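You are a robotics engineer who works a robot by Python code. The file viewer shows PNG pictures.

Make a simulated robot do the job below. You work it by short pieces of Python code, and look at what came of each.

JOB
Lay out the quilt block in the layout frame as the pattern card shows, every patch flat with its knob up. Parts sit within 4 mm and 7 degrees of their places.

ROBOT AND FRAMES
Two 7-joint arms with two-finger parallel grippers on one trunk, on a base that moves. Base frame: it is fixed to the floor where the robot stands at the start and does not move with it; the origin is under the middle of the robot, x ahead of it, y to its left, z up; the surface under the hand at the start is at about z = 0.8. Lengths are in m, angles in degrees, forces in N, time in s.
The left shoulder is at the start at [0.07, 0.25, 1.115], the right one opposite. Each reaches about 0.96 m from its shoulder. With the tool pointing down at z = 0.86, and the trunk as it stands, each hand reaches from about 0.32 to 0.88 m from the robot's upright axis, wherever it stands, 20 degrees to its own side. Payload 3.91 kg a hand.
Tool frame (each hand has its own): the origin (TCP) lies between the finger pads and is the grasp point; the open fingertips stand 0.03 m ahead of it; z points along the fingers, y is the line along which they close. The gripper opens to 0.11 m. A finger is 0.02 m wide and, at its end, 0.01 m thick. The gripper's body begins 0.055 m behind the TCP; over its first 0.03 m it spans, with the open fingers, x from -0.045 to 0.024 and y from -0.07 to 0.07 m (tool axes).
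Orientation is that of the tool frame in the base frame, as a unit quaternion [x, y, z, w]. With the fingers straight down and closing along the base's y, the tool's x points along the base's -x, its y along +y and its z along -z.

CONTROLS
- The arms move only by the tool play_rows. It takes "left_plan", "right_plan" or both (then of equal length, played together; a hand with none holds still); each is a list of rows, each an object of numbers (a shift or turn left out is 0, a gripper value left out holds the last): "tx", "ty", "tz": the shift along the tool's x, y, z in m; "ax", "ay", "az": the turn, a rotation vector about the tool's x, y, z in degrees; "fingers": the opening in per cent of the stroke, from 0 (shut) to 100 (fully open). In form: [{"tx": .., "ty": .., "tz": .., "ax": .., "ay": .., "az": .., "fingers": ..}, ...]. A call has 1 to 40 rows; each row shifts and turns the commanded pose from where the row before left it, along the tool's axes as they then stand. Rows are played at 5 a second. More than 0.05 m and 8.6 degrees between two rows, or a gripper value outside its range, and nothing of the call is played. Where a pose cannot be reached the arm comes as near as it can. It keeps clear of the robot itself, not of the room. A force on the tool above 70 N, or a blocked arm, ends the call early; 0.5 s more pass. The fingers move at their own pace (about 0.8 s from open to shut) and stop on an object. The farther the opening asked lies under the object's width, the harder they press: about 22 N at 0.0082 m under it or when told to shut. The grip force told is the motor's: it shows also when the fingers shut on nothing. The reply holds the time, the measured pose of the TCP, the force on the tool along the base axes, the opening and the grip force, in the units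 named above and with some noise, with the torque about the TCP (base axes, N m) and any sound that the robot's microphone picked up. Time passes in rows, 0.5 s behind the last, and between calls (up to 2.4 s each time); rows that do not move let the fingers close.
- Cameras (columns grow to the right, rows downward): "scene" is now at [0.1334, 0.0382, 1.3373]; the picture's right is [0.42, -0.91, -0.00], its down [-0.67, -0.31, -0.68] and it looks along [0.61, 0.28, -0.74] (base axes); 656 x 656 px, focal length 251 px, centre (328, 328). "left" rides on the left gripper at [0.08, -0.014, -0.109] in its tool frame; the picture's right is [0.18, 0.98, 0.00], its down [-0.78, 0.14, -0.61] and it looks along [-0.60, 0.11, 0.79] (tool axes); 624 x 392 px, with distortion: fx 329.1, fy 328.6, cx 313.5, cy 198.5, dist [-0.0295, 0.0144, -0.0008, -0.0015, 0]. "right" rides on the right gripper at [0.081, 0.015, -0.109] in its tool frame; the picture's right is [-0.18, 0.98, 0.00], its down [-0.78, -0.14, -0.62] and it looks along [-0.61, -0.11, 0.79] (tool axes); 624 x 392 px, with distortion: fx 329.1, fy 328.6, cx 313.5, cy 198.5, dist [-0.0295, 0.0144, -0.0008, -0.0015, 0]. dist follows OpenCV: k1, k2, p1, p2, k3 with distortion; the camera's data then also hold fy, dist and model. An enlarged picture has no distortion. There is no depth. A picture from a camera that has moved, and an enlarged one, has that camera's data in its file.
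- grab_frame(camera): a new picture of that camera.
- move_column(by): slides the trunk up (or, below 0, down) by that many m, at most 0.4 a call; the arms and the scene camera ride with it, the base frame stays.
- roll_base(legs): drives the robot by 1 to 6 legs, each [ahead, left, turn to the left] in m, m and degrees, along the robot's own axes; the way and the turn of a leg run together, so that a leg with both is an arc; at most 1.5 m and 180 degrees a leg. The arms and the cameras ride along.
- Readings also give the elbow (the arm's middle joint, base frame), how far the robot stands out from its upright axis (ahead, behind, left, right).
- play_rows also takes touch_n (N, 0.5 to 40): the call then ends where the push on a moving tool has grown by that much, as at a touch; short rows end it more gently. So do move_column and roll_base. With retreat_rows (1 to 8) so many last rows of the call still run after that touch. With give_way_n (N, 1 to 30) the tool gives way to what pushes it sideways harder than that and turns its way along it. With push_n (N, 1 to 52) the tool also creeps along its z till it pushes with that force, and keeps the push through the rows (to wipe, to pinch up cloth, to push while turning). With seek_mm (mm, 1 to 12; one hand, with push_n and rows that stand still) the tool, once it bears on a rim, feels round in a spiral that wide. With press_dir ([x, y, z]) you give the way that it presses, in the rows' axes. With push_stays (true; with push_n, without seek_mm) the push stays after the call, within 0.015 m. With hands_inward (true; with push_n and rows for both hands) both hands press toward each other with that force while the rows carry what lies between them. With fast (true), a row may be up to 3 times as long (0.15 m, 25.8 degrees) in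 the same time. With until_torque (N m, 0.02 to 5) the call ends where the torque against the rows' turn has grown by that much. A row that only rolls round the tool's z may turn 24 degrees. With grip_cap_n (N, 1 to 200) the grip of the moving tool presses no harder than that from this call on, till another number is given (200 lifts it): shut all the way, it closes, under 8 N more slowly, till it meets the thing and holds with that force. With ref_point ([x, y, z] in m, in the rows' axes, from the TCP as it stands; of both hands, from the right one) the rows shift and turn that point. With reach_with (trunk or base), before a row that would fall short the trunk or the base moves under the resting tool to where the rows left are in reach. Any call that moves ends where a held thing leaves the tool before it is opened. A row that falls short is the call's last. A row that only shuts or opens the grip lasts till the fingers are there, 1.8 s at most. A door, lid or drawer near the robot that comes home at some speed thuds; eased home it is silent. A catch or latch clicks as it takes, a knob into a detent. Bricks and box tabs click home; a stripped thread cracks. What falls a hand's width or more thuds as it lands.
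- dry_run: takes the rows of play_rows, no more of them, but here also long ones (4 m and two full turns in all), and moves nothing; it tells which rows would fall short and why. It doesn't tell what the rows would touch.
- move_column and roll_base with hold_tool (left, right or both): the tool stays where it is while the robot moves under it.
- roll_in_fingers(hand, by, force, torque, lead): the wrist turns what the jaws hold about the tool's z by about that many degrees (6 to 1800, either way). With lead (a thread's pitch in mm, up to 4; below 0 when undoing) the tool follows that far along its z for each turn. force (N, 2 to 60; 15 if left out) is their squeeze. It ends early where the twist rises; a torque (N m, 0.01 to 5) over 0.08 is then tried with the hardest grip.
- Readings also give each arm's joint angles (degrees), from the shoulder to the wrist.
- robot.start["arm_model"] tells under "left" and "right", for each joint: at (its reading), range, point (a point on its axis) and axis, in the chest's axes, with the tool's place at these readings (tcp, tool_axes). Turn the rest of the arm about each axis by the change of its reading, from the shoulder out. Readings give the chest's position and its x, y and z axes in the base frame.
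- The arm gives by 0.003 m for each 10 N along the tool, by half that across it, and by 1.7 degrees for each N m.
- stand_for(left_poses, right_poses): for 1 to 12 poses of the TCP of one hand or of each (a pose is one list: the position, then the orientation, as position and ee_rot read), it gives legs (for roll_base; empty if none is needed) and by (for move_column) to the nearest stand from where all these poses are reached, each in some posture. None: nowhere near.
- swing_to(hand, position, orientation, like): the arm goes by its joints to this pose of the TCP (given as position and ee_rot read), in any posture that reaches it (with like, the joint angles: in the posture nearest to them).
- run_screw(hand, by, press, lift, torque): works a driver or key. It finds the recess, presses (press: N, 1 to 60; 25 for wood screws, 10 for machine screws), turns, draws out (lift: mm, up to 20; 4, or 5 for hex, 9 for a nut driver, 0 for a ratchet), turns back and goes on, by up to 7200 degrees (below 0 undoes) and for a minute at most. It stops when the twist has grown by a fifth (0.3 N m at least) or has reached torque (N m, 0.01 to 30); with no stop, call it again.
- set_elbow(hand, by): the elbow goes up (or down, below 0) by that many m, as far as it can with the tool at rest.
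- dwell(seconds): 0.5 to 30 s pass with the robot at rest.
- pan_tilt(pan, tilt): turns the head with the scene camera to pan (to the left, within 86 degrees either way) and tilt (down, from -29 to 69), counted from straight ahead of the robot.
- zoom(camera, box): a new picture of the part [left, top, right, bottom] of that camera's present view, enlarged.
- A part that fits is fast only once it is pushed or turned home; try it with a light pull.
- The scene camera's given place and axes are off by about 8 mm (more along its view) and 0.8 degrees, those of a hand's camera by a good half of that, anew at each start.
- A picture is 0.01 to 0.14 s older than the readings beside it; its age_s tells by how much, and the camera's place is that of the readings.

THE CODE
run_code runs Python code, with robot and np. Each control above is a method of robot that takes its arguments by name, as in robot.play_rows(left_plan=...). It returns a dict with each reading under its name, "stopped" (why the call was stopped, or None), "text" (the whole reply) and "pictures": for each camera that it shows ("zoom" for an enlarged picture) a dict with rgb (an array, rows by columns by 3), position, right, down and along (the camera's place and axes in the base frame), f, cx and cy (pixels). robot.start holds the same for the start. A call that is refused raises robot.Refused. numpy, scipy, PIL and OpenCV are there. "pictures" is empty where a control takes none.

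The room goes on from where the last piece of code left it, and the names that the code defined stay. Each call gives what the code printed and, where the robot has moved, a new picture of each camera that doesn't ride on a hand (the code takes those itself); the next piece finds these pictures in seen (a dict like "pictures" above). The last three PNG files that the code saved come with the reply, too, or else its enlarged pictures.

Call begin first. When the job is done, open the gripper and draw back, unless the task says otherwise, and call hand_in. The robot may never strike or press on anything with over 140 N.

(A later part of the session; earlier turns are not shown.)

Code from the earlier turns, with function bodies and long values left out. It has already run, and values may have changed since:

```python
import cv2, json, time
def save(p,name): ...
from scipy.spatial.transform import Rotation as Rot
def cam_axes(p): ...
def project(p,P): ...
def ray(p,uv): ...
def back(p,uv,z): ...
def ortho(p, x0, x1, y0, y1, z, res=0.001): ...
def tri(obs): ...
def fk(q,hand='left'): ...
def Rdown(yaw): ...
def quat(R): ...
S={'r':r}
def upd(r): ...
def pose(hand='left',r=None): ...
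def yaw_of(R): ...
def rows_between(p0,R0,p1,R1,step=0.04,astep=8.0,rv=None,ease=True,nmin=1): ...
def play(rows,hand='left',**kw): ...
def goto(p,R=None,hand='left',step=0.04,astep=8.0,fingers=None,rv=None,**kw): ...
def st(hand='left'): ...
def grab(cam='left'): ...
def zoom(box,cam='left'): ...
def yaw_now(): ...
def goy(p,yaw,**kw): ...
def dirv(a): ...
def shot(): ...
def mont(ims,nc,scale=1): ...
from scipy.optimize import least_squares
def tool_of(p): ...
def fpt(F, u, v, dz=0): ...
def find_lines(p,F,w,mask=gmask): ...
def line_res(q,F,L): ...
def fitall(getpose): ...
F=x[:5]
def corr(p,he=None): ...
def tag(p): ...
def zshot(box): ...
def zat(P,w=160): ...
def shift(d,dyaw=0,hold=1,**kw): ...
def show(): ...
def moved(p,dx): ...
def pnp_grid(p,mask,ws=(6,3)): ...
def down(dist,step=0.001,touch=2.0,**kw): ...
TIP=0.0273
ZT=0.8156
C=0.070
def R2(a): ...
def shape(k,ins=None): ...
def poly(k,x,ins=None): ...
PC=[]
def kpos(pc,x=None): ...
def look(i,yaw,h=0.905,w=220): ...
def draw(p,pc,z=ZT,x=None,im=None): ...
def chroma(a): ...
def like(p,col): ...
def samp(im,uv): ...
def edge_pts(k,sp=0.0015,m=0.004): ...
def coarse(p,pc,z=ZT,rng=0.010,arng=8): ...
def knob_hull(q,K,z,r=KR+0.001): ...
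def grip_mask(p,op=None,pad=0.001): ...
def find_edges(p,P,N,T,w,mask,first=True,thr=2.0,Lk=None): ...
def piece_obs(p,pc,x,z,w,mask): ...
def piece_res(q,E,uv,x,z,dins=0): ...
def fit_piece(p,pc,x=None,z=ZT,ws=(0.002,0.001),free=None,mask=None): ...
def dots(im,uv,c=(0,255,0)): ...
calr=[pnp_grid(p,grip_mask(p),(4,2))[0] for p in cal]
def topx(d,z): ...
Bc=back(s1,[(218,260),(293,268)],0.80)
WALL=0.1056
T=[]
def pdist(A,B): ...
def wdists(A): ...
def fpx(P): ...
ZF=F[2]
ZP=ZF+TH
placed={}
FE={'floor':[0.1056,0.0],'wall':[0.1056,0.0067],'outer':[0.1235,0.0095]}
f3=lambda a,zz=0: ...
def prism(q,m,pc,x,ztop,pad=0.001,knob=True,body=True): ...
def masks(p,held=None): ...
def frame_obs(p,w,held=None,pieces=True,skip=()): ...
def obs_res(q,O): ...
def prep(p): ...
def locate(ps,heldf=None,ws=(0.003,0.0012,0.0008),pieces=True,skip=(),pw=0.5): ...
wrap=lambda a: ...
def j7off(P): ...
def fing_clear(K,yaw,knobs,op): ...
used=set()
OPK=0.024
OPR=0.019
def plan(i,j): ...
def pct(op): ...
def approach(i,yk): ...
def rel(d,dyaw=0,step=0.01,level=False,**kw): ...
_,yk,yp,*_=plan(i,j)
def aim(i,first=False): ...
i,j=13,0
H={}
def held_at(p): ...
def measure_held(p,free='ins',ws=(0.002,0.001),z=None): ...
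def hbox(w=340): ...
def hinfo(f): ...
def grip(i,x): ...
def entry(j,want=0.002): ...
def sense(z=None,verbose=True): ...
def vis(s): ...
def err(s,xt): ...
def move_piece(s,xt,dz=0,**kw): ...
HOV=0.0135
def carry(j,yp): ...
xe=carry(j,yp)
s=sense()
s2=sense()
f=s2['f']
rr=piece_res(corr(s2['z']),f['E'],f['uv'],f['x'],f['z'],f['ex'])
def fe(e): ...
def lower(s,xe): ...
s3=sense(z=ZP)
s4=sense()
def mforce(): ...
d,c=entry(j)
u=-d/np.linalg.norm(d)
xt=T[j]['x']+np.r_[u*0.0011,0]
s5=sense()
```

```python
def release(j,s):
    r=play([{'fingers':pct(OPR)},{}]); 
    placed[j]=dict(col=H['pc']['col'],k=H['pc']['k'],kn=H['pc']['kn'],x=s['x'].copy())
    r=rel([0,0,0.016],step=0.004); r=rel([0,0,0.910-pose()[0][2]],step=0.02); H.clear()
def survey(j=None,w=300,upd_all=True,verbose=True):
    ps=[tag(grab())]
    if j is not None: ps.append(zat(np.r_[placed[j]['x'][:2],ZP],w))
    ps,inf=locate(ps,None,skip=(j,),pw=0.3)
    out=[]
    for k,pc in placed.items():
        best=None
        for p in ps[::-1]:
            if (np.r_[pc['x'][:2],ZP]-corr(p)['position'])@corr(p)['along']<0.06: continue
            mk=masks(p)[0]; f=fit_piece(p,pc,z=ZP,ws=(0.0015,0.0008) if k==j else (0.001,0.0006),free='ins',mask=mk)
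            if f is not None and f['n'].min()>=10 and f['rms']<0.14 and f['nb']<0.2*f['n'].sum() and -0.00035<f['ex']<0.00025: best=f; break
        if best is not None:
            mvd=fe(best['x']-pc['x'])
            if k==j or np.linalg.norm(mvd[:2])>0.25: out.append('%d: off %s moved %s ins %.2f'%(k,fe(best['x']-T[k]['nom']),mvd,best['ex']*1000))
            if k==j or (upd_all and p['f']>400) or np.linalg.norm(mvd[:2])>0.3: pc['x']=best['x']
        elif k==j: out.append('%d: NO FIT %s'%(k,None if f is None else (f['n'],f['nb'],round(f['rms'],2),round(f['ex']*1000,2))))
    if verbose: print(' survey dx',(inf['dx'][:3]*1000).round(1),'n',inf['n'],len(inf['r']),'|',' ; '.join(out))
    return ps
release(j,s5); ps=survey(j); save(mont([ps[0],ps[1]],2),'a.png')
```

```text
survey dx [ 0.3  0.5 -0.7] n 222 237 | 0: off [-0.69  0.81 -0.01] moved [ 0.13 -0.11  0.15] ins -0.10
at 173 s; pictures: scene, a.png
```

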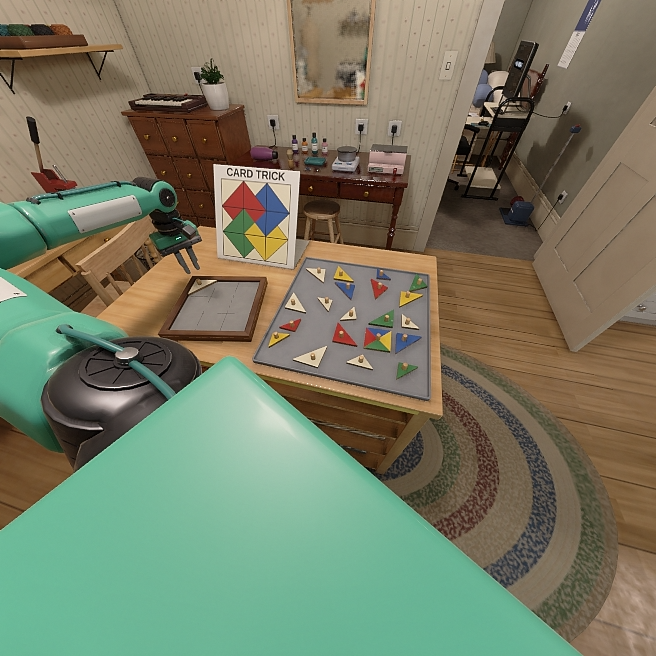

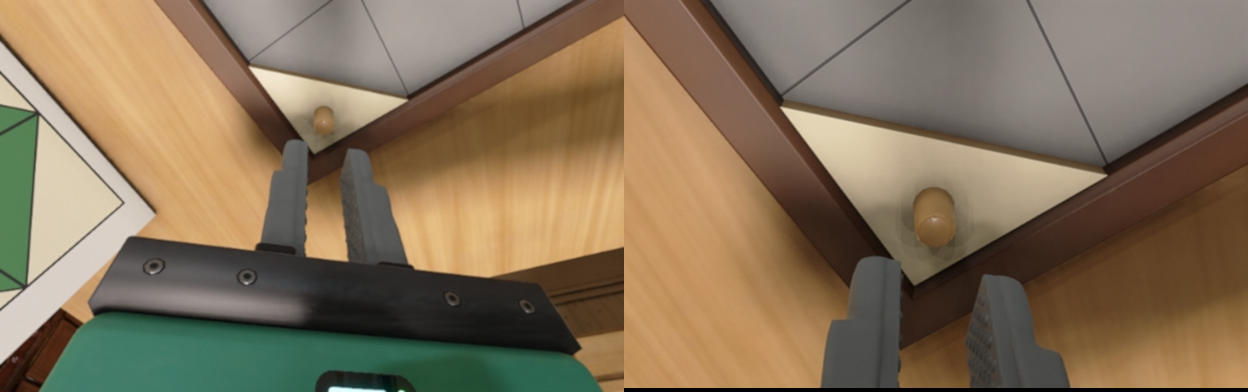

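```python
OFF={0:(-.8,.8),1:(.8,.8),2:(-.8,-.8),3:(.8,-.8),4:(0.2,.8),5:(-.8,0.2),6:(.8,-0.2),7:(-0.2,-.8),8:(-1.05,1.05),9:(1.05,1.05),10:(-1.05,-1.05),11:(1.05,-1.05),
12:(1.3,.9),13:(-.9,1.3),14:(.9,-1.3),15:(-1.3,-.9),16:(-.7,1.05),17:(1.05,.7),18:(.7,-1.05),19:(-1.05,-.7),20:(0,0)}
for k,o in OFF.items(): T[k]['x']=T[k]['nom']+np.r_[R2(F[3]-90)@np.array(o)*0.001,0]
def pick(i,yk):
    pc=PC[i]; p0,_=pose()
    if p0[2]<0.895: goy([p0[0],p0[1],0.905],yaw_now())
    goy(np.r_[kpos(pc),0.90],yk,fingers=pct(OPK),hold=1)
    f=aim(i,True); assert f['rms']<0.12 and (f['n']>8).sum()>=3 and f['nb']<0.3*f['n'].sum() and abs(f['ex'])<0.0006,'poor fit'
    pc['x']=f['x']; p,R=pose(); rel(np.r_[kpos(pc)-p[:2],0.867-p[2]],level=True); f=aim(i)
    assert f['rms']<0.12 and np.linalg.norm(f['x'][:2]-pc['x'][:2])<0.004,'poor fit 2'
    return grip(i,f['x'])
def checked(s):
    assert s['inf']['n']>60 and s['inf']['sd'].max()<0.45 and np.linalg.norm(s['inf']['dx'][:3])<0.005,'frame fit'
    assert s['f']['n'].sum()>25 and (s['f']['n']>=4).sum()>=2 and S['r']['left_opening']>0.007,'held fit'
    return s
def clear_at(x,k):
    A=poly(k,x); return min([wdists(A).min()]+[pdist(A,poly(q['k'],q['x'])) for q in placed.values() if np.linalg.norm(q['x'][:2]-x[:2])<0.11])
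def hover(j,xe,n=5):
    s=checked(sense()); c0=clear_at(xe,T[j]['k'])
    for it in range(n):
        move_piece(s,xe,ZP+0.012-s['zt'],level=(it==0 or abs(err(s,xe)[2])>0.3)); s=checked(sense()); e=err(s,xe); c=clear_at(s['x'],T[j]['k'])
        print(' hover err',fe(e),'clear %.2f'%(c*1000))
        if np.linalg.norm(e[:2])<0.001 and abs(e[2])<0.5: break
    return s
def lower(s,xe,j):
    e=err(s,xe); h=s['zt']-ZP; xx=xe.copy()
    if abs(e[2])<0.35: xx[2]=s['x'][2]
    move_piece(s,xx,-(h-0.011))
    p,R=pose(); d=R.T@np.array([0,0,-0.001]); r=upd(robot.play_rows(left_plan=[dict(tx=float(d[0]),ty=float(d[1]),tz=float(d[2]))]*14,touch_n=2.5))
    s=checked(sense()); print(' lowered: touch',bool(r['stopped']),'err',fe(err(s,xe)),'under %.1f'%((s['zt']-ZP)*1000)); s['touch']=bool(r['stopped']); return s
def servo(j,s,n=6,tol=0.0004):
    xt=T[j]['x']; d=xt[:2]-s['x'][:2]; u=d/max(np.linalg.norm(d),1e-6)
    for it in range(n):
        e=err(s,xt); Fm=mforce()
        if it and ((np.linalg.norm(e[:2])<tol and abs(e[2])<0.4) or (np.linalg.norm(Fm[:2])>2.5 and np.linalg.norm(e[:2])<0.0008)) and s['zt']-ZP<0.0009: break
        if np.linalg.norm(Fm[:2])>5: print(' side force',Fm); break
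        g=[1,.8,.6,.5,.5,.5][it]; xx=s['x']+e*g+np.r_[u*0.0002*(it==0),0]
        if abs(e[2])<0.3: xx[2]=s['x'][2]
        dz=-(s['zt']-ZP)*g+0.0002+max(0,Fm[2])*0.00025
        ee=xx-s['x']; tp=s['z']['tp'][:2]; dd=np.r_[xx[:2]+R2(ee[2])@(tp-s['x'][:2])-tp,dz+0.0008]
        p,R=pose(); rows=rows_between(p,R,p+dd,Rot.from_euler('z',ee[2],degrees=True).as_matrix()@R,0.0015,6,ease=False)
        v=R.T@np.array([0,0,-0.0008]); rows+=[dict(tx=float(v[0]),ty=float(v[1]),tz=float(v[2])),{},{},{}]
        play(rows); s=checked(sense(verbose=False)); print(' servo err',fe(err(s,xt)),'under %.1f'%((s['zt']-ZP)*1000),'F',mforce().round(1))
    return s
def place(j,yp):
    xe=carry(j,yp); s=hover(j,xe)
    for attempt in range(3):
        s=lower(s,xe,j); LAST['s']=s
        if s['zt']-ZP<0.0018: break
        print(' NOT DOWN'); rel([0,0,ZP+0.013-s['zt']]); s=hover(j,xe)
    else: raise RuntimeError('did not go in')
    if s['touch'] and abs(s['zt']-ZP)<0.0015: s=checked(sense(z=ZP,verbose=False))
    s=servo(j,s); LAST['s']=s
    assert np.linalg.norm(err(s,T[j]['x'])[:2])<0.0015 and s['zt']-ZP<0.0015,'not in place'
    release(j,s); return s,survey(j)
LAST={}
def do(i,j):
    assert PC[i]['col']==T[j]['col'] and PC[i]['k']==T[j]['k'] and i not in used and j not in placed
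    pl=plan(i,j); print('== patch',i,'->',j,np.round(pl,3)); _,yk,yp,*_=pl
    a=pick(i,yk); s,ps=place(j,yp); return [a[1],vis(s)[1],ps[1]['rgb']]
t0=time.time(); ims=do(7,2); save(mont(ims,3,0.7),'a.png'); print(time.time()-t0)
```

```text
== patch 7 -> 2 [ -0.314 -36.541 -20.      0.144   0.057   0.   ]
 aim 7 moved [-2.2  1.6  0.1] dins -0.08 rms 0.022 [41 34 39] 0
 aim 7 moved [ 2.4 -0.9 -0.1] dins -0.11 rms 0.014 [41 25 15] 0
[655.7 274.  845.6] yaw -36.36 [ 0.26 -0.33] [62.6, 82.9, -72.4, 112.5, 83.1, -82.0, 8.2] [0.0845, -0.0719, 1.114]
 grip 0.0105 21.9 [-0.3, -0.5, 0.2]
 held: knob in tool [-0.3 -0.1] top z 30.0 dth 177.57 ex -0.16 rms 0.036 [39 17 10] 0 open 0.0105 21.9
 held: knob in tool [-0.2 -0.4] top z 30.0 dth 177.62 ex -0.08 rms 0.056 [29 18 10] 14 open 0.0105 22.0
 entry [2.1 2.1] clear 2.22
 sense dx [ 1.1  0.1 -0.7] n 164 212 sd [0.1  0.12 0.22] | fit rms 0.06 [37 19 12] 2 ins -0.12 | under 26.0 F [-0.2, 0.3, -0.2]
 sense dx [ 0.1  0.2 -1.4] n 125 127 sd [0.21 0.14 0.53] | fit rms 0.03 [39 18 13] 0 ins -0.09 | under 12.1 F [0.3, 0.5, 0.6]
Traceback (most recent call last):
  File "code31", line 61, in do
    a=pick(i,yk); s,ps=place(j,yp); return [a[1],vis(s)[1],ps[1]['rgb']]
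                       ~~~~~^^^^^^
  File "code31", line 47, in place
    xe=carry(j,yp); s=hover(j,xe)
                      ~~~~~^^^^^^
  File "code31", line 22, in hover
    move_piece(s,xe,ZP+0.012-s['zt'],level=(it==0 or abs(err(s,xe)[2])>0.3)); s=checked(sense()); e=err(s,xe); c=clear_at(s['x'],T[j]['k'])
                                                                                ~~~~~~~^^^^^^^^^
  File "code31", line 14, in checked
    assert s['inf']['n']>60 and s['inf']['sd'].max()<0.45 and np.linalg.norm(s['inf']['dx'][:3])<0.005,'frame fit'
           ^^^^^^^^^^^^^^^^^^^^^^^^^^^^^^^^^^^^^^^^^^^^^^^^^^^^^^^^^^^^^^^^^^^^^^^^^^^^^^^^^^^^^^^^^^^
AssertionError: frame fit
at 187 s; pictures: scene, 267_zoom.png, 271_zoom.png, 274_zoom.png
```

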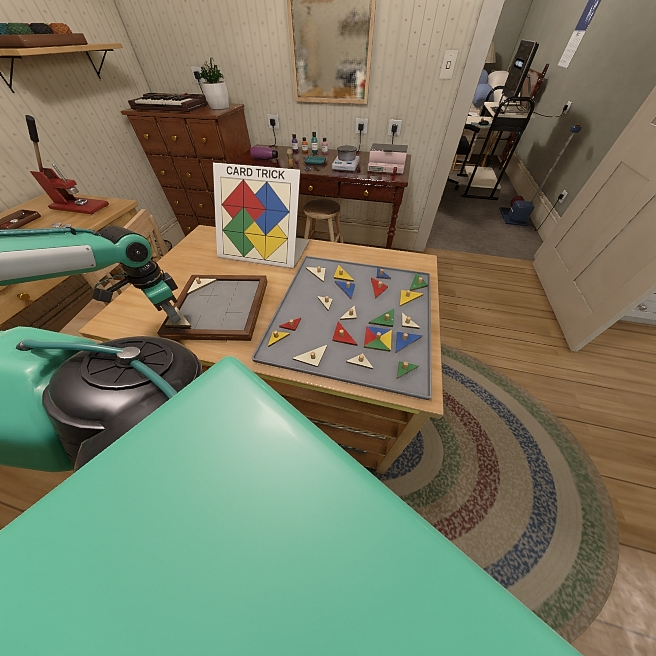

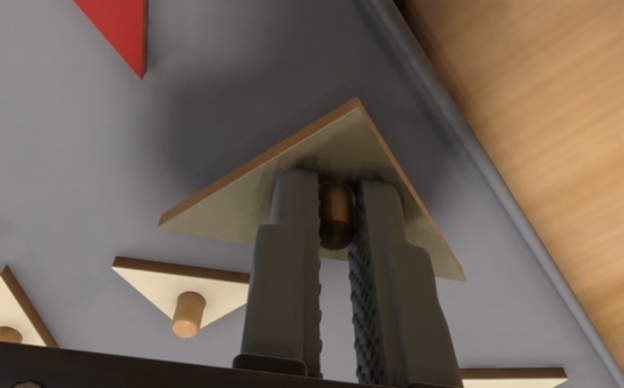

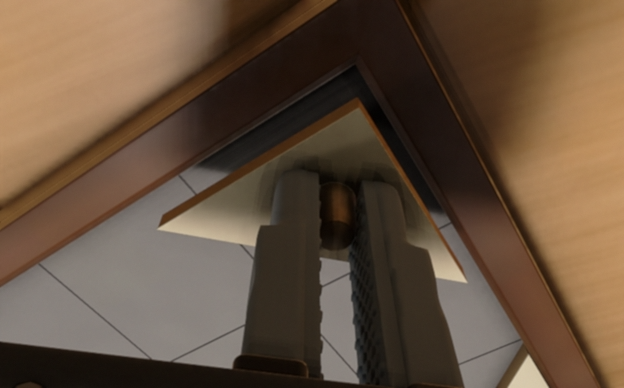

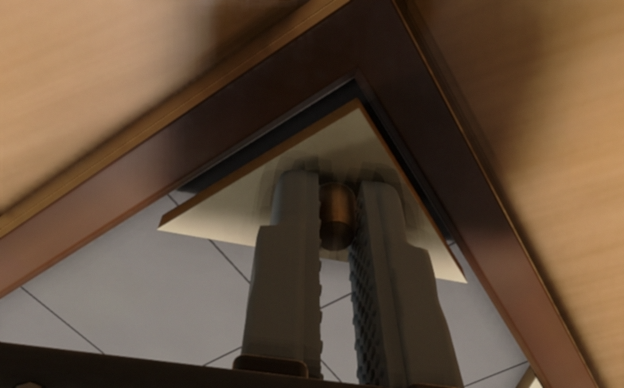

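```python
import inspect
def frame_obs(p,w,held=None,pieces=True,skip=()):
    q=corr(p); mk,m,mf=masks(p,held); O=[]; c=np.array(F[:3])   # rows: u,v,z,px,py,nx,ny,type
    def add(uv,z,P,n,ty):
        if len(uv): O.append(np.c_[uv,np.full(len(uv),z),P[:,:2],n[:,:2],np.full(len(uv),ty)])
    if p['f']<400:
        mm=mf.copy(); V=np.array([[1,1],[-1,1],[-1,-1],[1,-1]])*(WALL-0.001)
        L=find_lines(p,F,max(2,w*2000),mm)
        if len(L):
            Pw=(back(q,L[:,1:],ZF+0.0075)[:,:2]-F[:2])@R2(F[3]); L=L[abs(Pw).max(1)<WALL-0.003]
        if len(L):
            li=L[:,0].astype(int); n=np.where((li<2)[:,None],dirv(F[3]-90),dirv(F[3])); add(L[:,1:],ZF,c+n*(np.array([-.5,.5,-.5,.5])[li]*C)[:,None],n,0)
    for sd in range(4):
        n=dirv(F[3]+90*sd); t=dirv(F[3]+90*sd+90); cd=(q['position']-c)@n; cz=q['position'][2]-ZF
        for ty,(nm,(d,z)) in enumerate(FE.items()):
            sl=(cd-d)/cz; first=False
            if nm=='floor' and sl>-0.2: continue
            if nm=='wall' and not(0.05<sl<0.8): continue
            if nm=='outer' and sl>-0.03:
                if sl<0.12: continue
                first=True
            ts=np.arange(-d+0.008,d-0.008,0.003); P=c+[0,0,z]+d*n+ts[:,None]*t
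            P=P[(P-q['position'])@q['along']>0.05]
            if not len(P): continue
            Nn=np.tile(n,(len(P),1))
            i,uv=find_edges(p,P,Nn,np.tile(t,(len(P),1)),w,m if nm=='outer' else mf,first=first,thr=4)
            add(uv,ZF+z,P[i],Nn[i],ty+1+first)
    if pieces:
        for j,pc in placed.items():
            if j in skip or (np.r_[pc['x'][:2],ZP]-q['position'])@q['along']<0.06: continue
            E,uv=piece_obs(p,pc,pc['x'],ZP,w,m); R=R2(pc['x'][2]); add(uv,ZP,E[:,1:3]@R.T+pc['x'][:2],E[:,3:5]@R.T,10+j)
    return np.vstack(O) if O else np.zeros((0,8))
rr=[]
for p in calr:
    O=frame_obs(p,0.001,pieces=False); O=O[O[:,7]==4]
    if len(O): rr.append(np.percentile(obs_res(corr(p),O),[20,50,80]).round(2))
print(rr)
s=sense(); inf=s['inf']
for ty in np.unique(inf['ty']): print(ty,(inf['ty']==ty).sum(),np.percentile(inf['r'][inf['ty']==ty],[10,50,90]).round(2))
save(mont(vis(s),2),'a.png')
```

```text
[]
 sense dx [-0.9  0.8  0.6] n 137 223 sd [0.18 0.14 0.51] | fit rms 0.03 [40 18 13] 0 ins -0.09 | under 14.2 F [0.3, 0.5, 0.6]
0.0 3 [0.33 0.34 0.34]
2.0 119 [-0.11  0.11  0.94]
4.0 101 [-0.37 -0.1   0.32]
at 187 s; pictures: a.png
```

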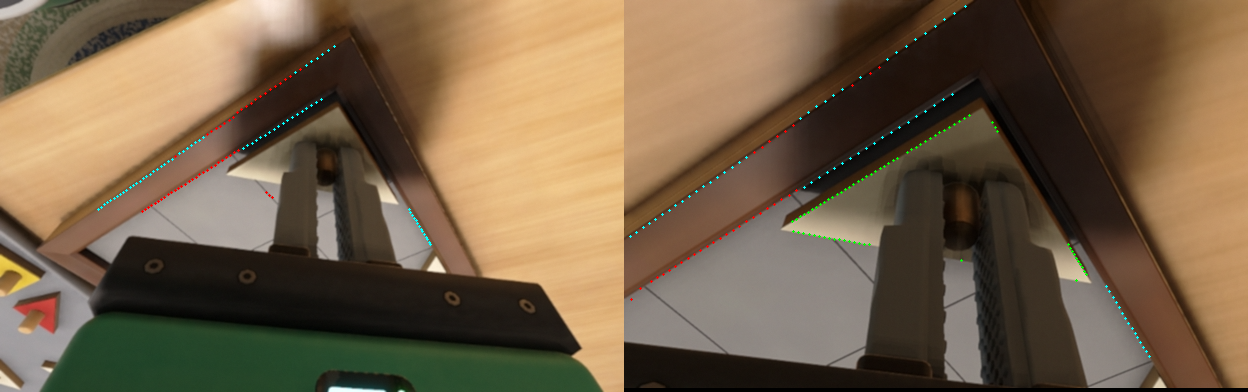

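```python
def grip_mask(p,op=None,pad=0.001):
    op=p['open'] if op is None else op
    q=corr(p); m=np.ones(p['rgb'].shape[:2],np.uint8); zt=TIP
    boxes=[((-0.03,0.018),(-0.075,0.075),(-0.085,-0.0555))]
    for s in(1,-1):
        y=lambda a,b:tuple(sorted((s*(op/2+a),s*(op/2+b))))
        boxes+=[((-0.0100,0.0100),y(0,0.0110),(-0.01,zt)),((-0.0115,0.0115),y(0,0.0145),(-0.06,0.003))]
    qq=dict(q); qq['dist']=None
    for b in boxes:
        P=np.array([[x,y,z] for x in(b[0][0]-pad,b[0][1]+pad) for y in(b[1][0]-pad,b[1][1]+pad) for z in(b[2][0],b[2][1]+pad)])
        cv2.fillConvexPoly(m,cv2.convexHull(np.round(project(qq,P@p['tR'].T+p['tp'])).astype(np.int32)),0)
    return m
_fl=find_lines
def find_lines2(p,w,mask):
    return _fl(p,F,max(2,w*2000*p['f']/329),mask)
def frame_obs(p,w,held=None,pieces=True,skip=()):
    q=corr(p); mk,m,mf=masks(p,held); O=[]; c=np.array(F[:3])   # rows: u,v,z,px,py,nx,ny,type
    def add(uv,z,P,n,ty):
        if len(uv): O.append(np.c_[uv,np.full(len(uv),z),P[:,:2],n[:,:2],np.full(len(uv),ty)])
    L=find_lines2(p,w,mf)
    if len(L):
        Pw=(back(q,L[:,1:],ZF+0.0075)[:,:2]-F[:2])@R2(F[3]); L=L[abs(Pw).max(1)<WALL-0.003]
    if len(L):
        li=L[:,0].astype(int); n=np.where((li<2)[:,None],dirv(F[3]-90),dirv(F[3])); add(L[:,1:],ZF,c+n*(np.array([-.5,.5,-.5,.5])[li]*C)[:,None],n,0)
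    for sd in range(4):
        n=dirv(F[3]+90*sd); t=dirv(F[3]+90*sd+90); cd=(q['position']-c)@n; cz=q['position'][2]-ZF
        for ty,(nm,(d,z)) in enumerate(FE.items()):
            sl=(cd-d)/cz; first=False
            if nm=='floor' and sl>-0.2: continue
            if nm=='wall' and not(0.05<sl<0.8): continue
            if nm=='outer' and sl>-0.03:
                if sl<0.12: continue
                first=True
            ts=np.arange(-d+0.008,d-0.008,0.003); P=c+[0,0,z]+d*n+ts[:,None]*t
            P=P[(P-q['position'])@q['along']>0.05]
            if not len(P): continue
            Nn=np.tile(n,(len(P),1))
            i,uv=find_edges(p,P,Nn,np.tile(t,(len(P),1)),w,m if nm=='outer' else mf,first=first,thr=10 if nm=='wall' else 4)
            add(uv,ZF+z,P[i],Nn[i],ty+1+first)
    if pieces:
        for j,pc in placed.items():
            if j in skip or (np.r_[pc['x'][:2],ZP]-q['position'])@q['along']<0.06: continue
            E,uv=piece_obs(p,pc,pc['x'],ZP,w,m); R=R2(pc['x'][2])
            bias=0.00013 if pc['col'] in('cream','yellow') else 0.00005
            add(uv,ZP,(E[:,1:3]+bias*E[:,3:5])@R.T+pc['x'][:2],E[:,3:5]@R.T,10+j)
    return np.vstack(O) if O else np.zeros((0,8))
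s=sense(); inf=s['inf']
for ty in np.unique(inf['ty']): print(ty,(inf['ty']==ty).sum(),np.percentile(inf['r'][inf['ty']==ty],[10,50,90]).round(2))
v=vis(s); v[0][cv2.Canny(grip_mask(s['w'])*255,10,20)>0]=(255,0,255)
save(mont(v,2),'a.png')
```

```text
sense dx [-0.6  0.7 -0.2] n 161 290 sd [0.06 0.11 0.18] | fit rms 0.03 [41 19 15] 0 ins -0.09 | under 13.4 F [0.3, 0.5, 0.6]
0.0 38 [-0.53  0.    0.1 ]
2.0 126 [-0.06  0.53  0.9 ]
4.0 108 [-0.48 -0.24  0.26]
10.0 18 [-0.46 -0.42  0.07]
at 187 s; pictures: a.png
```

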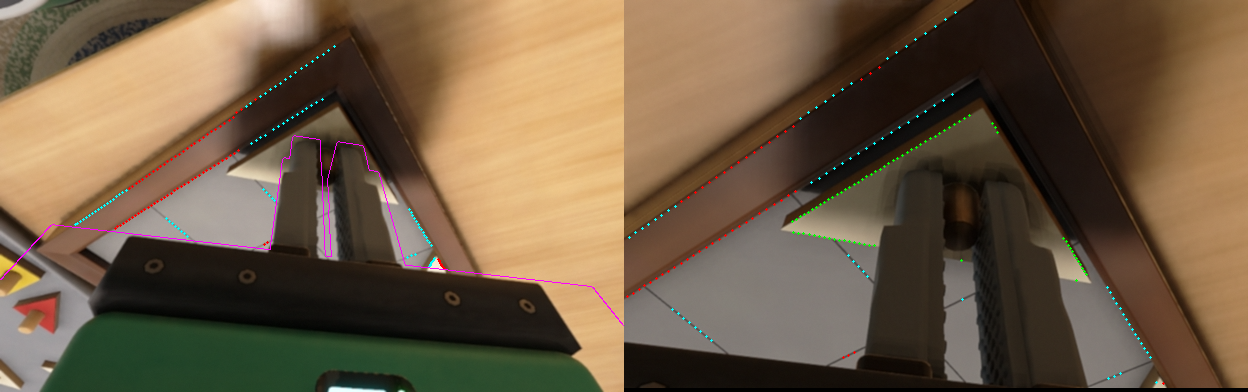

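```python
FE['wall']=[0.1055,0.0070]
def locate(ps,heldf=None,ws=(0.003,0.0012,0.0008),pieces=True,skip=(),pw=0.5):
    dx=np.zeros(6); ps=[prep(p) for p in ps]
    for k,w in enumerate(ws):
        cur=[moved(p,dx) for p in ps]
        Os=[frame_obs(p,w,heldf(p) if heldf else None,pieces,skip) for p in cur]
        ty=np.concatenate([O[:,7] for O in Os]); wt=np.where(ty>=10,pw,np.where((ty==2)|(ty==4),0.45,1))
        def fn(d): return np.concatenate([obs_res(corr(moved(p,d)),O) for p,O in zip(ps,Os) if len(O)]+[np.zeros(0)])
        fs=0.7 if k==0 else 0.25
        def full(d):
            r=fn(d); return np.r_[wt*np.sign(r)*fs*np.sqrt(np.log1p((r/fs)**2))/0.3,d[:3]/0.001,d[3:]/0.002]
        s=least_squares(full,dx,x_scale=0.001); dx=s.x
    r=fn(dx); J=s.jac; cov=np.linalg.inv(J.T@J)
    return [moved(p,dx) for p in ps],dict(dx=dx,Os=Os,r=r,ty=ty,med=np.median(abs(r)) if len(r) else 9,n=int((abs(r)<0.3).sum()),sd=np.sqrt(np.diag(cov))[:3]*1000)
def finish(j,xe):
    s=hover(j,xe)
    for attempt in range(3):
        s=lower(s,xe,j); LAST['s']=s
        if s['zt']-ZP<0.0018: break
        print(' NOT DOWN'); rel([0,0,ZP+0.013-s['zt']]); s=hover(j,xe)
    else: raise RuntimeError('did not go in')
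    if s['touch'] and abs(s['zt']-ZP)<0.0015: s=checked(sense(z=ZP,verbose=False))
    s=servo(j,s); LAST['s']=s
    assert np.linalg.norm(err(s,T[j]['x'])[:2])<0.0015 and s['zt']-ZP<0.0015,'not in place'
    release(j,s); return s,survey(j)
def place(j,yp): return finish(j,carry(j,yp))
def plan(i,j):
    pc=PC[i]; t=T[j]; Kp=kpos(pc); Kt=kpos(pc,t['x']); D0=wrap(t['x'][2]-pc['x'][2]); best=(1e9,)
    kn_t=[kpos(q) for q in placed.values()]; kn_p=[kpos(q) for k,q in enumerate(PC) if k!=i and k not in used]
    for D in(D0,D0-360,D0+360):
        for yp in np.arange(-180,150,5.):
            yk=yp-D
            if abs(yk+j7off(Kp))>150 or abs(yp+j7off(Kt))>150: continue
            c1=fing_clear(Kt,yp,kn_t,OPR); c2=fing_clear(Kp,yk,kn_p,OPK)
            fb=np.array([[a,b] for a in(-.01,.01) for b in(-.0205,.0205)])@R2(yp).T+Kt; c3=wdists(fb).min()+0.002
            cost=max(0,0.007-c1)*3000+max(0,0.010-c2)*2000+max(0,-c3)*1000+abs(D)/200
            for K,y in((Kp,yk),(Kt,yp)):   # hand camera away from the card
                cam=K-0.09*dirv(y)[:2]; a,b=Bc[:,:2]; s=np.clip((cam-a)@(b-a)/((b-a)@(b-a)),0,1); cost+=max(0,0.13-np.linalg.norm(cam-a-s*(b-a)))*100
            cost+=(max(0,abs(yk+j7off(Kp))-110)+max(0,abs(yp+j7off(Kt))-110))/30
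            cam=Kt-0.085*dirv(yp)[:2]; cost+=max(0,np.linalg.norm(cam-F[:2])-0.05)*40*(j!=20)
            cost+=-0.5*(abs(np.sin(np.radians(2*(yp-F[3])))))
            if cost<best[0]: best=(cost,yk,yp,c1,c2,c3)
    return best
d,c=entry(2); s,ps=finish(2,T[2]['x']+np.r_[d,0]); save(mont(vis(s)+ps,2),'a.png')
for i in(17,0): print(i,[np.round(plan(i,j),3).tolist() for j in (1,3)])
```

```text
sense dx [-0.2  0.6 -0.6] n 232 292 sd [0.1  0.15 0.22] | fit rms 0.03 [41 19 15] 0 ins -0.09 | under 13.0 F [0.3, 0.5, 0.6]
 sense dx [ 0.7  1.  -0.5] n 232 299 sd [0.1  0.14 0.22] | fit rms 0.03 [41 20 16] 0 ins -0.10 | under 12.2 F [0.1, 0.6, 0.2]
 hover err [-0.78 -0.56 -0.5 ] clear 2.58
 sense dx [-0.5 -0.  -0.1] n 216 273 sd [0.1  0.14 0.22] | fit rms 0.04 [41 20 16] 0 ins -0.12 | under 11.2 F [-0.5, -0.3, -0.2]
 hover err [ 0.09 -0.45 -0.03] clear 2.11
 sense dx [-0.8  0.4 -0.5] n 97 206 sd [0.16 0.14 0.34] | fit rms 0.06 [41 20 17] 0 ins -0.09 | under 0.1 F [-0.5, -1.2, 0.7]
 lowered: touch True err [-0.21 -0.28  0.22] under 0.1
 servo err [-0.36 -0.62  0.01] under 0.5 F [ 0.4 -0.9  0.2]
 servo err [-0.36 -0.51 -0.08] under 0.2 F [ 2.9 -0.9  1.6]
 survey dx [0.7 0.8 0.5] n 265 370 | 2: off [-0.48 -0.36  0.09] moved [-0.04 -0.07  0.01] ins -0.06
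17 [[0.043, -128.316, -20.0, 0.143, 0.07, 0.0], [-0.407, -128.316, -110.0, 0.143, 0.07, 0.0]]
0 [[0.845, 12.821, 15.0, 0.143, 0.046, 0.001], [1.273, 12.821, -75.0, 0.153, 0.046, 0.001]]
at 198 s; pictures: scene, a.png
```

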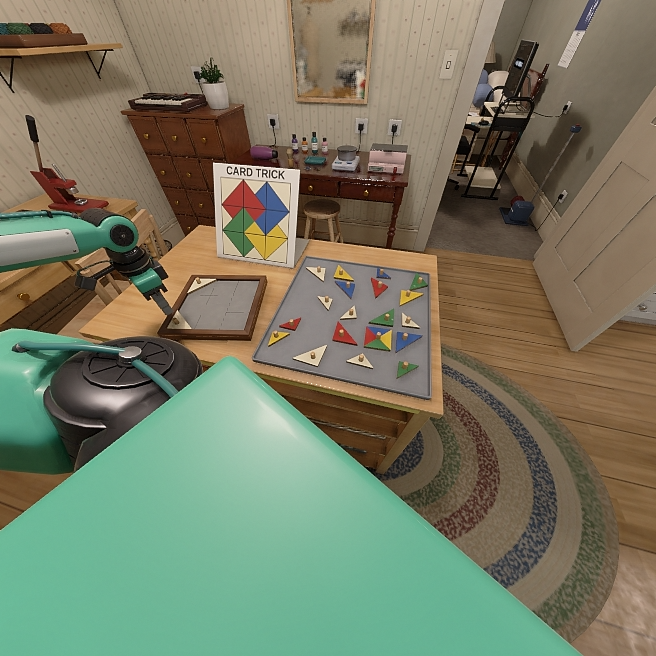

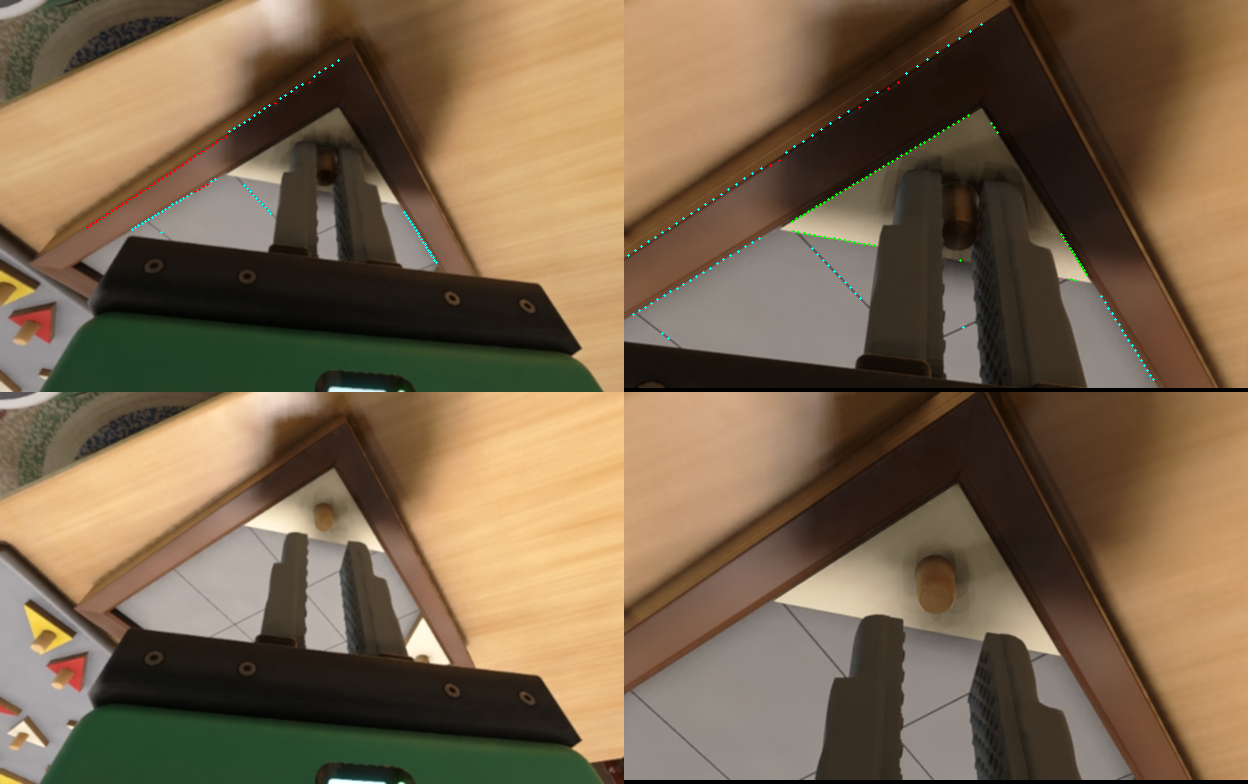

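```python
CARD=np.array([0.805,0.365]); WAY=np.array([0.68,0.24])
def travel(P,yaw,**kw):
    p,_=pose(); a=p[:2]; b=np.asarray(P[:2]); s=np.clip((CARD-a)@(b-a)/max((b-a)@(b-a),1e-9),0,1)
    if 0.02<s<0.98 and np.linalg.norm(a+s*(b-a)-CARD)<0.14:
        # turn on the leg that is away from the card
        goy(np.r_[WAY,0.905],yaw_now(),fingers=kw.get('fingers'))
        if abs(yaw-yaw_now())>3: goy(np.r_[WAY,0.905],yaw)
    return goy(P,yaw,hold=1,**kw)
def pick(i,yk):
    pc=PC[i]; p0,_=pose()
    if p0[2]<0.89: goy([p0[0],p0[1],0.905],yaw_now())
    travel(np.r_[kpos(pc),0.90],yk,fingers=pct(OPK))
    f=aim(i,True); assert f['rms']<0.12 and (f['n']>8).sum()>=3 and f['nb']<0.3*f['n'].sum() and abs(f['ex'])<0.0006,'poor fit'
    pc['x']=f['x']; p,R=pose(); rel(np.r_[kpos(pc)-p[:2],0.867-p[2]],level=True); f=aim(i)
    assert f['rms']<0.12 and np.linalg.norm(f['x'][:2]-pc['x'][:2])<0.005,'poor fit 2'
    return grip(i,f['x'])
def carry(j,yp):
    d,c=entry(j); xe=T[j]['x']+np.r_[d,0]; print(' entry',(d@R2(F[3]-90)*1000).round(1),'clear %.2f'%(c*1000))
    yaw=yp+wrap(xe[2]-H['dth']-yp); o=Rdown(yaw)@H['o']
    p,_=pose(); goy([p[0],p[1],0.908],yaw_now())
    travel(np.r_[xe[:2]-o[:2],0.908],yaw)
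    goy(np.r_[xe[:2]-o[:2],ZP+0.028-o[2]],yaw,hold=1)
    return xe
def do(i,j,yk=None):
    assert PC[i]['col']==T[j]['col'] and PC[i]['k']==T[j]['k'] and i not in used and j not in placed
    pl=plan(i,j); print('== patch',i,'->',j,np.round(pl,3))
    if yk is None: _,yk,yp,*_=pl
    else: yp=pl[2]+yk-pl[1]
    a=pick(i,yk); s,ps=place(j,yp); return [a[1],vis(s)[1],ps[1]['rgb']]
t0=time.time(); ims=do(17,3); ims+=do(0,1,yk=45); save(mont(ims,3,0.7),'a.png'); print(time.time()-t0)
```

```text
== patch 17 -> 3 [-4.07000e-01 -1.28316e+02 -1.10000e+02  1.43000e-01  7.00000e-02
  0.00000e+00]
 aim 17 moved [-0.7 -0.8  0.2] dins -0.08 rms 0.017 [41 60 32] 0
 aim 17 moved [-0.9 -0.1 -0.1] dins -0.07 rms 0.017 [27 60 21] 0
[506.6 130.1 845.8] yaw -128.41 [-0.16 -0.2 ] [57.8, 74.5, -71.6, 140.1, 74.9, -88.0, -49.0] [0.084, -0.0719, 1.1166]
 grip 0.0105 22.1 [0.5, -0.1, 0.5]
 held: knob in tool [ 0.6 -0. ] top z 30.5 dth -2.36 ex -0.04 rms 0.016 [20 47 24] 0 open 0.0105 22.1
 held: knob in tool [0.5 0.2] top z 30.5 dth -2.01 ex 0.04 rms 0.101 [19 56 23] 1 open 0.0105 22.1
 entry [-2.1  2.1] clear 2.22
goy err [3.8 1.3 1.2] [ 0.   0.  -0.2] [66.4, 111.7, -76.3, 129.1, 91.4, -78.0, -77.4]
 sense dx [-0.   0.3  0.3] n 260 262 sd [0.1  0.11 0.1 ] | fit rms 0.04 [20 35 24] 4 ins -0.07 | under 26.5 F [-0.2, -0.1, -0.3]
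 sense dx [ 0.2 -0.6 -0.8] n 264 264 sd [0.08 0.09 0.09] | fit rms 0.04 [20 37 24] 0 ins -0.07 | under 12.1 F [-0.3, 0.7, -0.6]
 hover err [ 0.59  0.69 -0.01] clear 1.53
 sense dx [-0.2  0.4 -0. ] n 254 254 sd [0.07 0.07 0.08] | fit rms 0.03 [20 36 24] 0 ins -0.07 | under 0.7 F [-0.3, 0.7, -0.3]
 lowered: touch True err [-0.35  0.05 -0.09] under 0.7
 servo err [-0.32 -0.   -0.37] under 0.3 F [0.7 1.  0. ]
 survey dx [-0.3  0.5  1. ] n 275 275 | 3: off [ 0.97 -0.67  0.23] moved [-0.15  0.13 -0.14] ins -0.11
== patch 0 -> 1 [8.4500e-01 1.2821e+01 1.5000e+01 1.4300e-01 4.6000e-02 1.0000e-03]
 aim 0 moved [ 3.4 -0.1 -1.1] dins -0.10 rms 0.032 [27 46 41] 0
 aim 0 moved [ 1.8 -0.6 -0.1] dins -0.06 rms 0.045 [16 34 36] 0
[825.  269.6 844.4] yaw 44.77 [-0.13  0.32] [66.2, 61.1, -65.7, 77.7, 78.0, -90.8, 73.9] [0.0835, -0.0726, 1.1164]
 grip 0.0107 22.0 [-0.4, 0.7, 0.2]
 held: knob in tool [ 0.5 -0. ] top z 30.6 dth -70.68 ex -0.08 rms 0.055 [ 2 28 39] 0 open 0.0107 22.0
 held: knob in tool [0.4 0.2] top z 30.6 dth -70.26 ex 0.01 rms 0.115 [ 3 28 39] 0 open 0.0107 22.1
 entry [-2.1 -2.1] clear 2.22
 sense dx [ 0.  -0.7 -0.2] n 428 522 sd [0.08 0.07 0.1 ] | fit rms 0.11 [ 2 28 37] 2 ins -0.02 | under 28.0 F [-0.9, 0.5, -0.4]
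 sense dx [-0.3 -0.5  0.4] n 337 397 sd [0.07 0.08 0.1 ] | fit rms 0.06 [ 2 27 33] 7 ins -0.14 | under 11.3 F [0.3, -0.4, -0.1]
 hover err [0.38 1.03 0.28] clear 2.49
 sense dx [-0.3  0.8 -0.7] n 335 392 sd [0.07 0.08 0.1 ] | fit rms 0.06 [ 2 27 33] 6 ins -0.13 | under 12.0 F [0.0, -0.3, -0.5]
 hover err [ 0.19 -0.11  0.31] clear 1.86
 sense dx [ 0.4 -0.2 -0.2] n 292 320 sd [0.06 0.08 0.11] | fit rms 0.03 [ 2 27 39] 0 ins -0.11 | under 0.0 F [-0.4, 0.4, 1.0]
 lowered: touch True err [-0.76 -0.5  -0.01] under 0.0
 servo err [ 0.26 -0.39  0.05] under 0.9 F [-0.7  2.4  0.7]
 servo err [0.29 0.34 0.03] under 0.5 F [0.1 1.8 0.2]
 servo err [0.28 0.43 0.04] under 0.5 F [-0.9  2.2  0.8]
 servo err [0.32 0.28 0.04] under 0.3 F [-0.8  1.   0.5]
 servo err [0.26 0.26 0.04] under 0.6 F [-1.2  2.2 -1.1]
 survey dx [ 0.5 -1.6  0.7] n 421 494 | 1: off [ 0.5   0.53 -0.05] moved [-0.03 -0.01 -0.01] ins -0.10
111.86849427223206
at 255 s; pictures: scene, a.png
```

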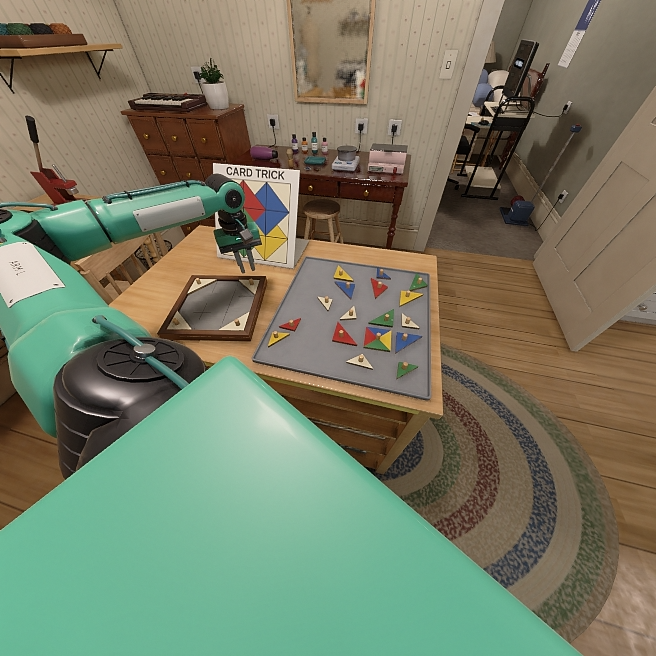

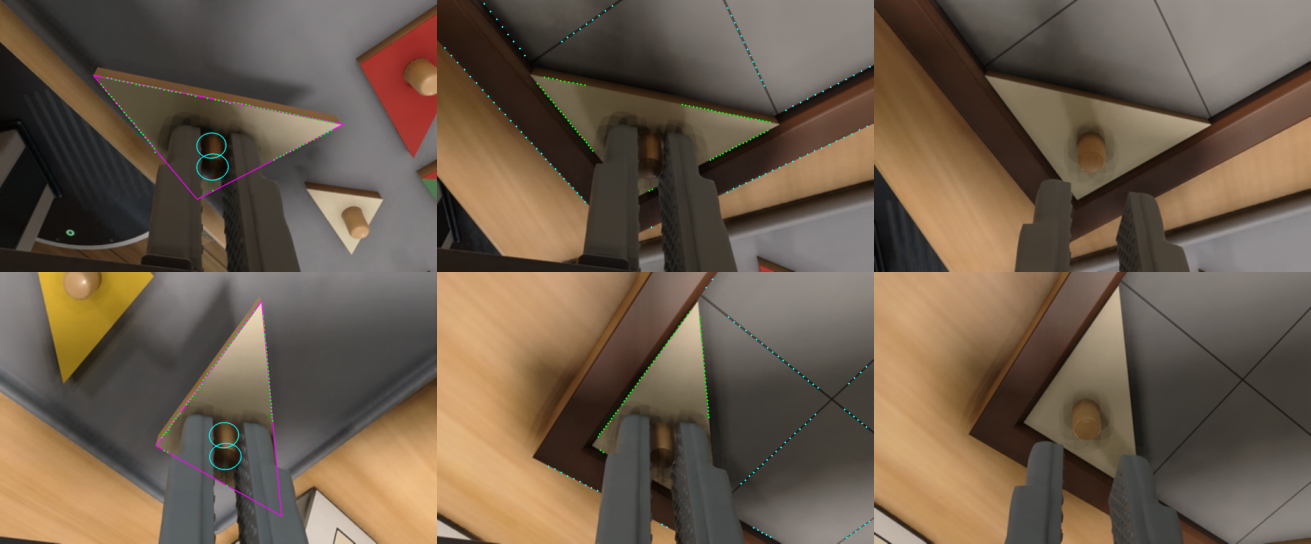

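```python
np.set_printoptions(suppress=True)
EX0={'cream':-0.00010,'yellow':-0.00006,'red':-0.00002,'blue':-0.00002,'green':-0.00002,'multi':-0.00002}
def fit_piece(p,pc,x=None,z=ZT,ws=(0.002,0.001),free=None,mask=None):
    x=np.array(pc['x'] if x is None else x,float); mask=grip_mask(p) if mask is None else mask; q=corr(p); e0=EX0[pc['col']]; ex=e0
    for w in ws:
        E,uv=piece_obs(p,pc,x,z,w,mask)
        if len(E)<8: return None
        x0=x.copy()
        fn=lambda v:np.r_[piece_res(q,E,uv,v[:3],z,v[3]),(v[3]-e0)*(1500 if free else 1e5),(v[:2]-x0[:2])*20]
        s=least_squares(fn,np.r_[x,ex],loss='cauchy',f_scale=0.15,x_scale=[1e-3,1e-3,1,1e-3]); x=s.x[:3]; ex=s.x[3]
    r=s.fun[:-3]; good=abs(r)<0.35
    if not good.any(): return None
    return dict(x=x,z=z,ex=ex,rms=np.sqrt(np.mean(r[good]**2)),n=np.bincount(E[good,0].astype(int),minlength=len(shape(pc['k']))),nb=int((~good).sum()),uv=uv,E=E)
from scipy.optimize import linear_sum_assignment
def assign(js):
    Is=[i for i,pc in enumerate(PC) if i not in used]
    M=np.array([[plan(i,j)[0] if (PC[i]['col'],PC[i]['k'])==(T[j]['col'],T[j]['k']) else 1e3 for i in Is] for j in js])
    a,b=linear_sum_assignment(M); return [(Is[y],js[x],round(M[x,y],2)) for x,y in zip(a,b)]
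A=assign([4,5,6,7]); print(A)
ims=[]
for i,j,_ in A[:2]: ims+=do(i,j); save(mont(ims,3,0.7),'a.png')
```

```text
[(11, 4, np.float64(-0.02)), (9, 5, np.float64(0.3)), (18, 6, np.float64(0.23)), (8, 7, np.float64(1.55))]
== patch 11 -> 4 [ -0.02  -48.493   5.      0.057   0.03    0.001]
 aim 11 moved [ 0.7 -0.8 -0.3] dins -0.03 rms 0.011 [27 19 27] 0
 aim 11 moved [-0.1 -2.3  0.2] dins -0.11 rms 0.013 [12  5 21] 0
[721.2 -59.5 845.5] yaw -48.41 [-0.35 -0.22] [66.9, 35.2, -68.9, 94.4, 72.0, -98.1, 20.9] [0.0853, -0.0727, 1.118]
 grip 0.0105 21.7 [0.1, 0.3, 0.5]
HELD FIT POOR [9 5 8]
 held: knob in tool [0.7 0. ] top z 29.7 dth -162.61 ex -0.11 rms 0.024 [9 5 8] 0 open 0.0105 21.7
 held: knob in tool [ 0.9 -0.4] top z 29.7 dth -162.52 ex -0.05 rms 0.098 [ 7  5 15] 8 open 0.0105 21.9
 entry [-0.4 -2. ] clear 2.06
HELD FIT POOR [10  3  5]
 sense dx [ 1.  -0.1 -0. ] n 621 739 sd [0.07 0.06 0.04] | fit rms 0.03 [10  3  5] 4 ins 0.13 | under 26.2 F [0.3, -1.2, -0.3]
Traceback (most recent call last):
  File "code34", line 27, in place
    def place(j,yp): return finish(j,carry(j,yp))
                            ~~~~~~^^^^^^^^^^^^^^^
  File "code34", line 17, in finish
    s=hover(j,xe)
  File "code31", line 20, in hover
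    s=checked(sense()); c0=clear_at(xe,T[j]['k'])
  File "code31", line 15, in checked
    assert s['f']['n'].sum()>25 and (s['f']['n']>=4).sum()>=2 and S['r']['left_opening']>0.007,'held fit'
           ^^^^^^^^^^^^^^^^^^^^^^^^^^^^^^^^^^^^^^^^^^^^^^^^^^^^^^^^^^^^^^^^^^^^^^^^^^^^^^^^^^^
AssertionError: held fit
at 276 s; pictures: scene, 398_zoom.png, 401_zoom.png, 406_zoom.png
```

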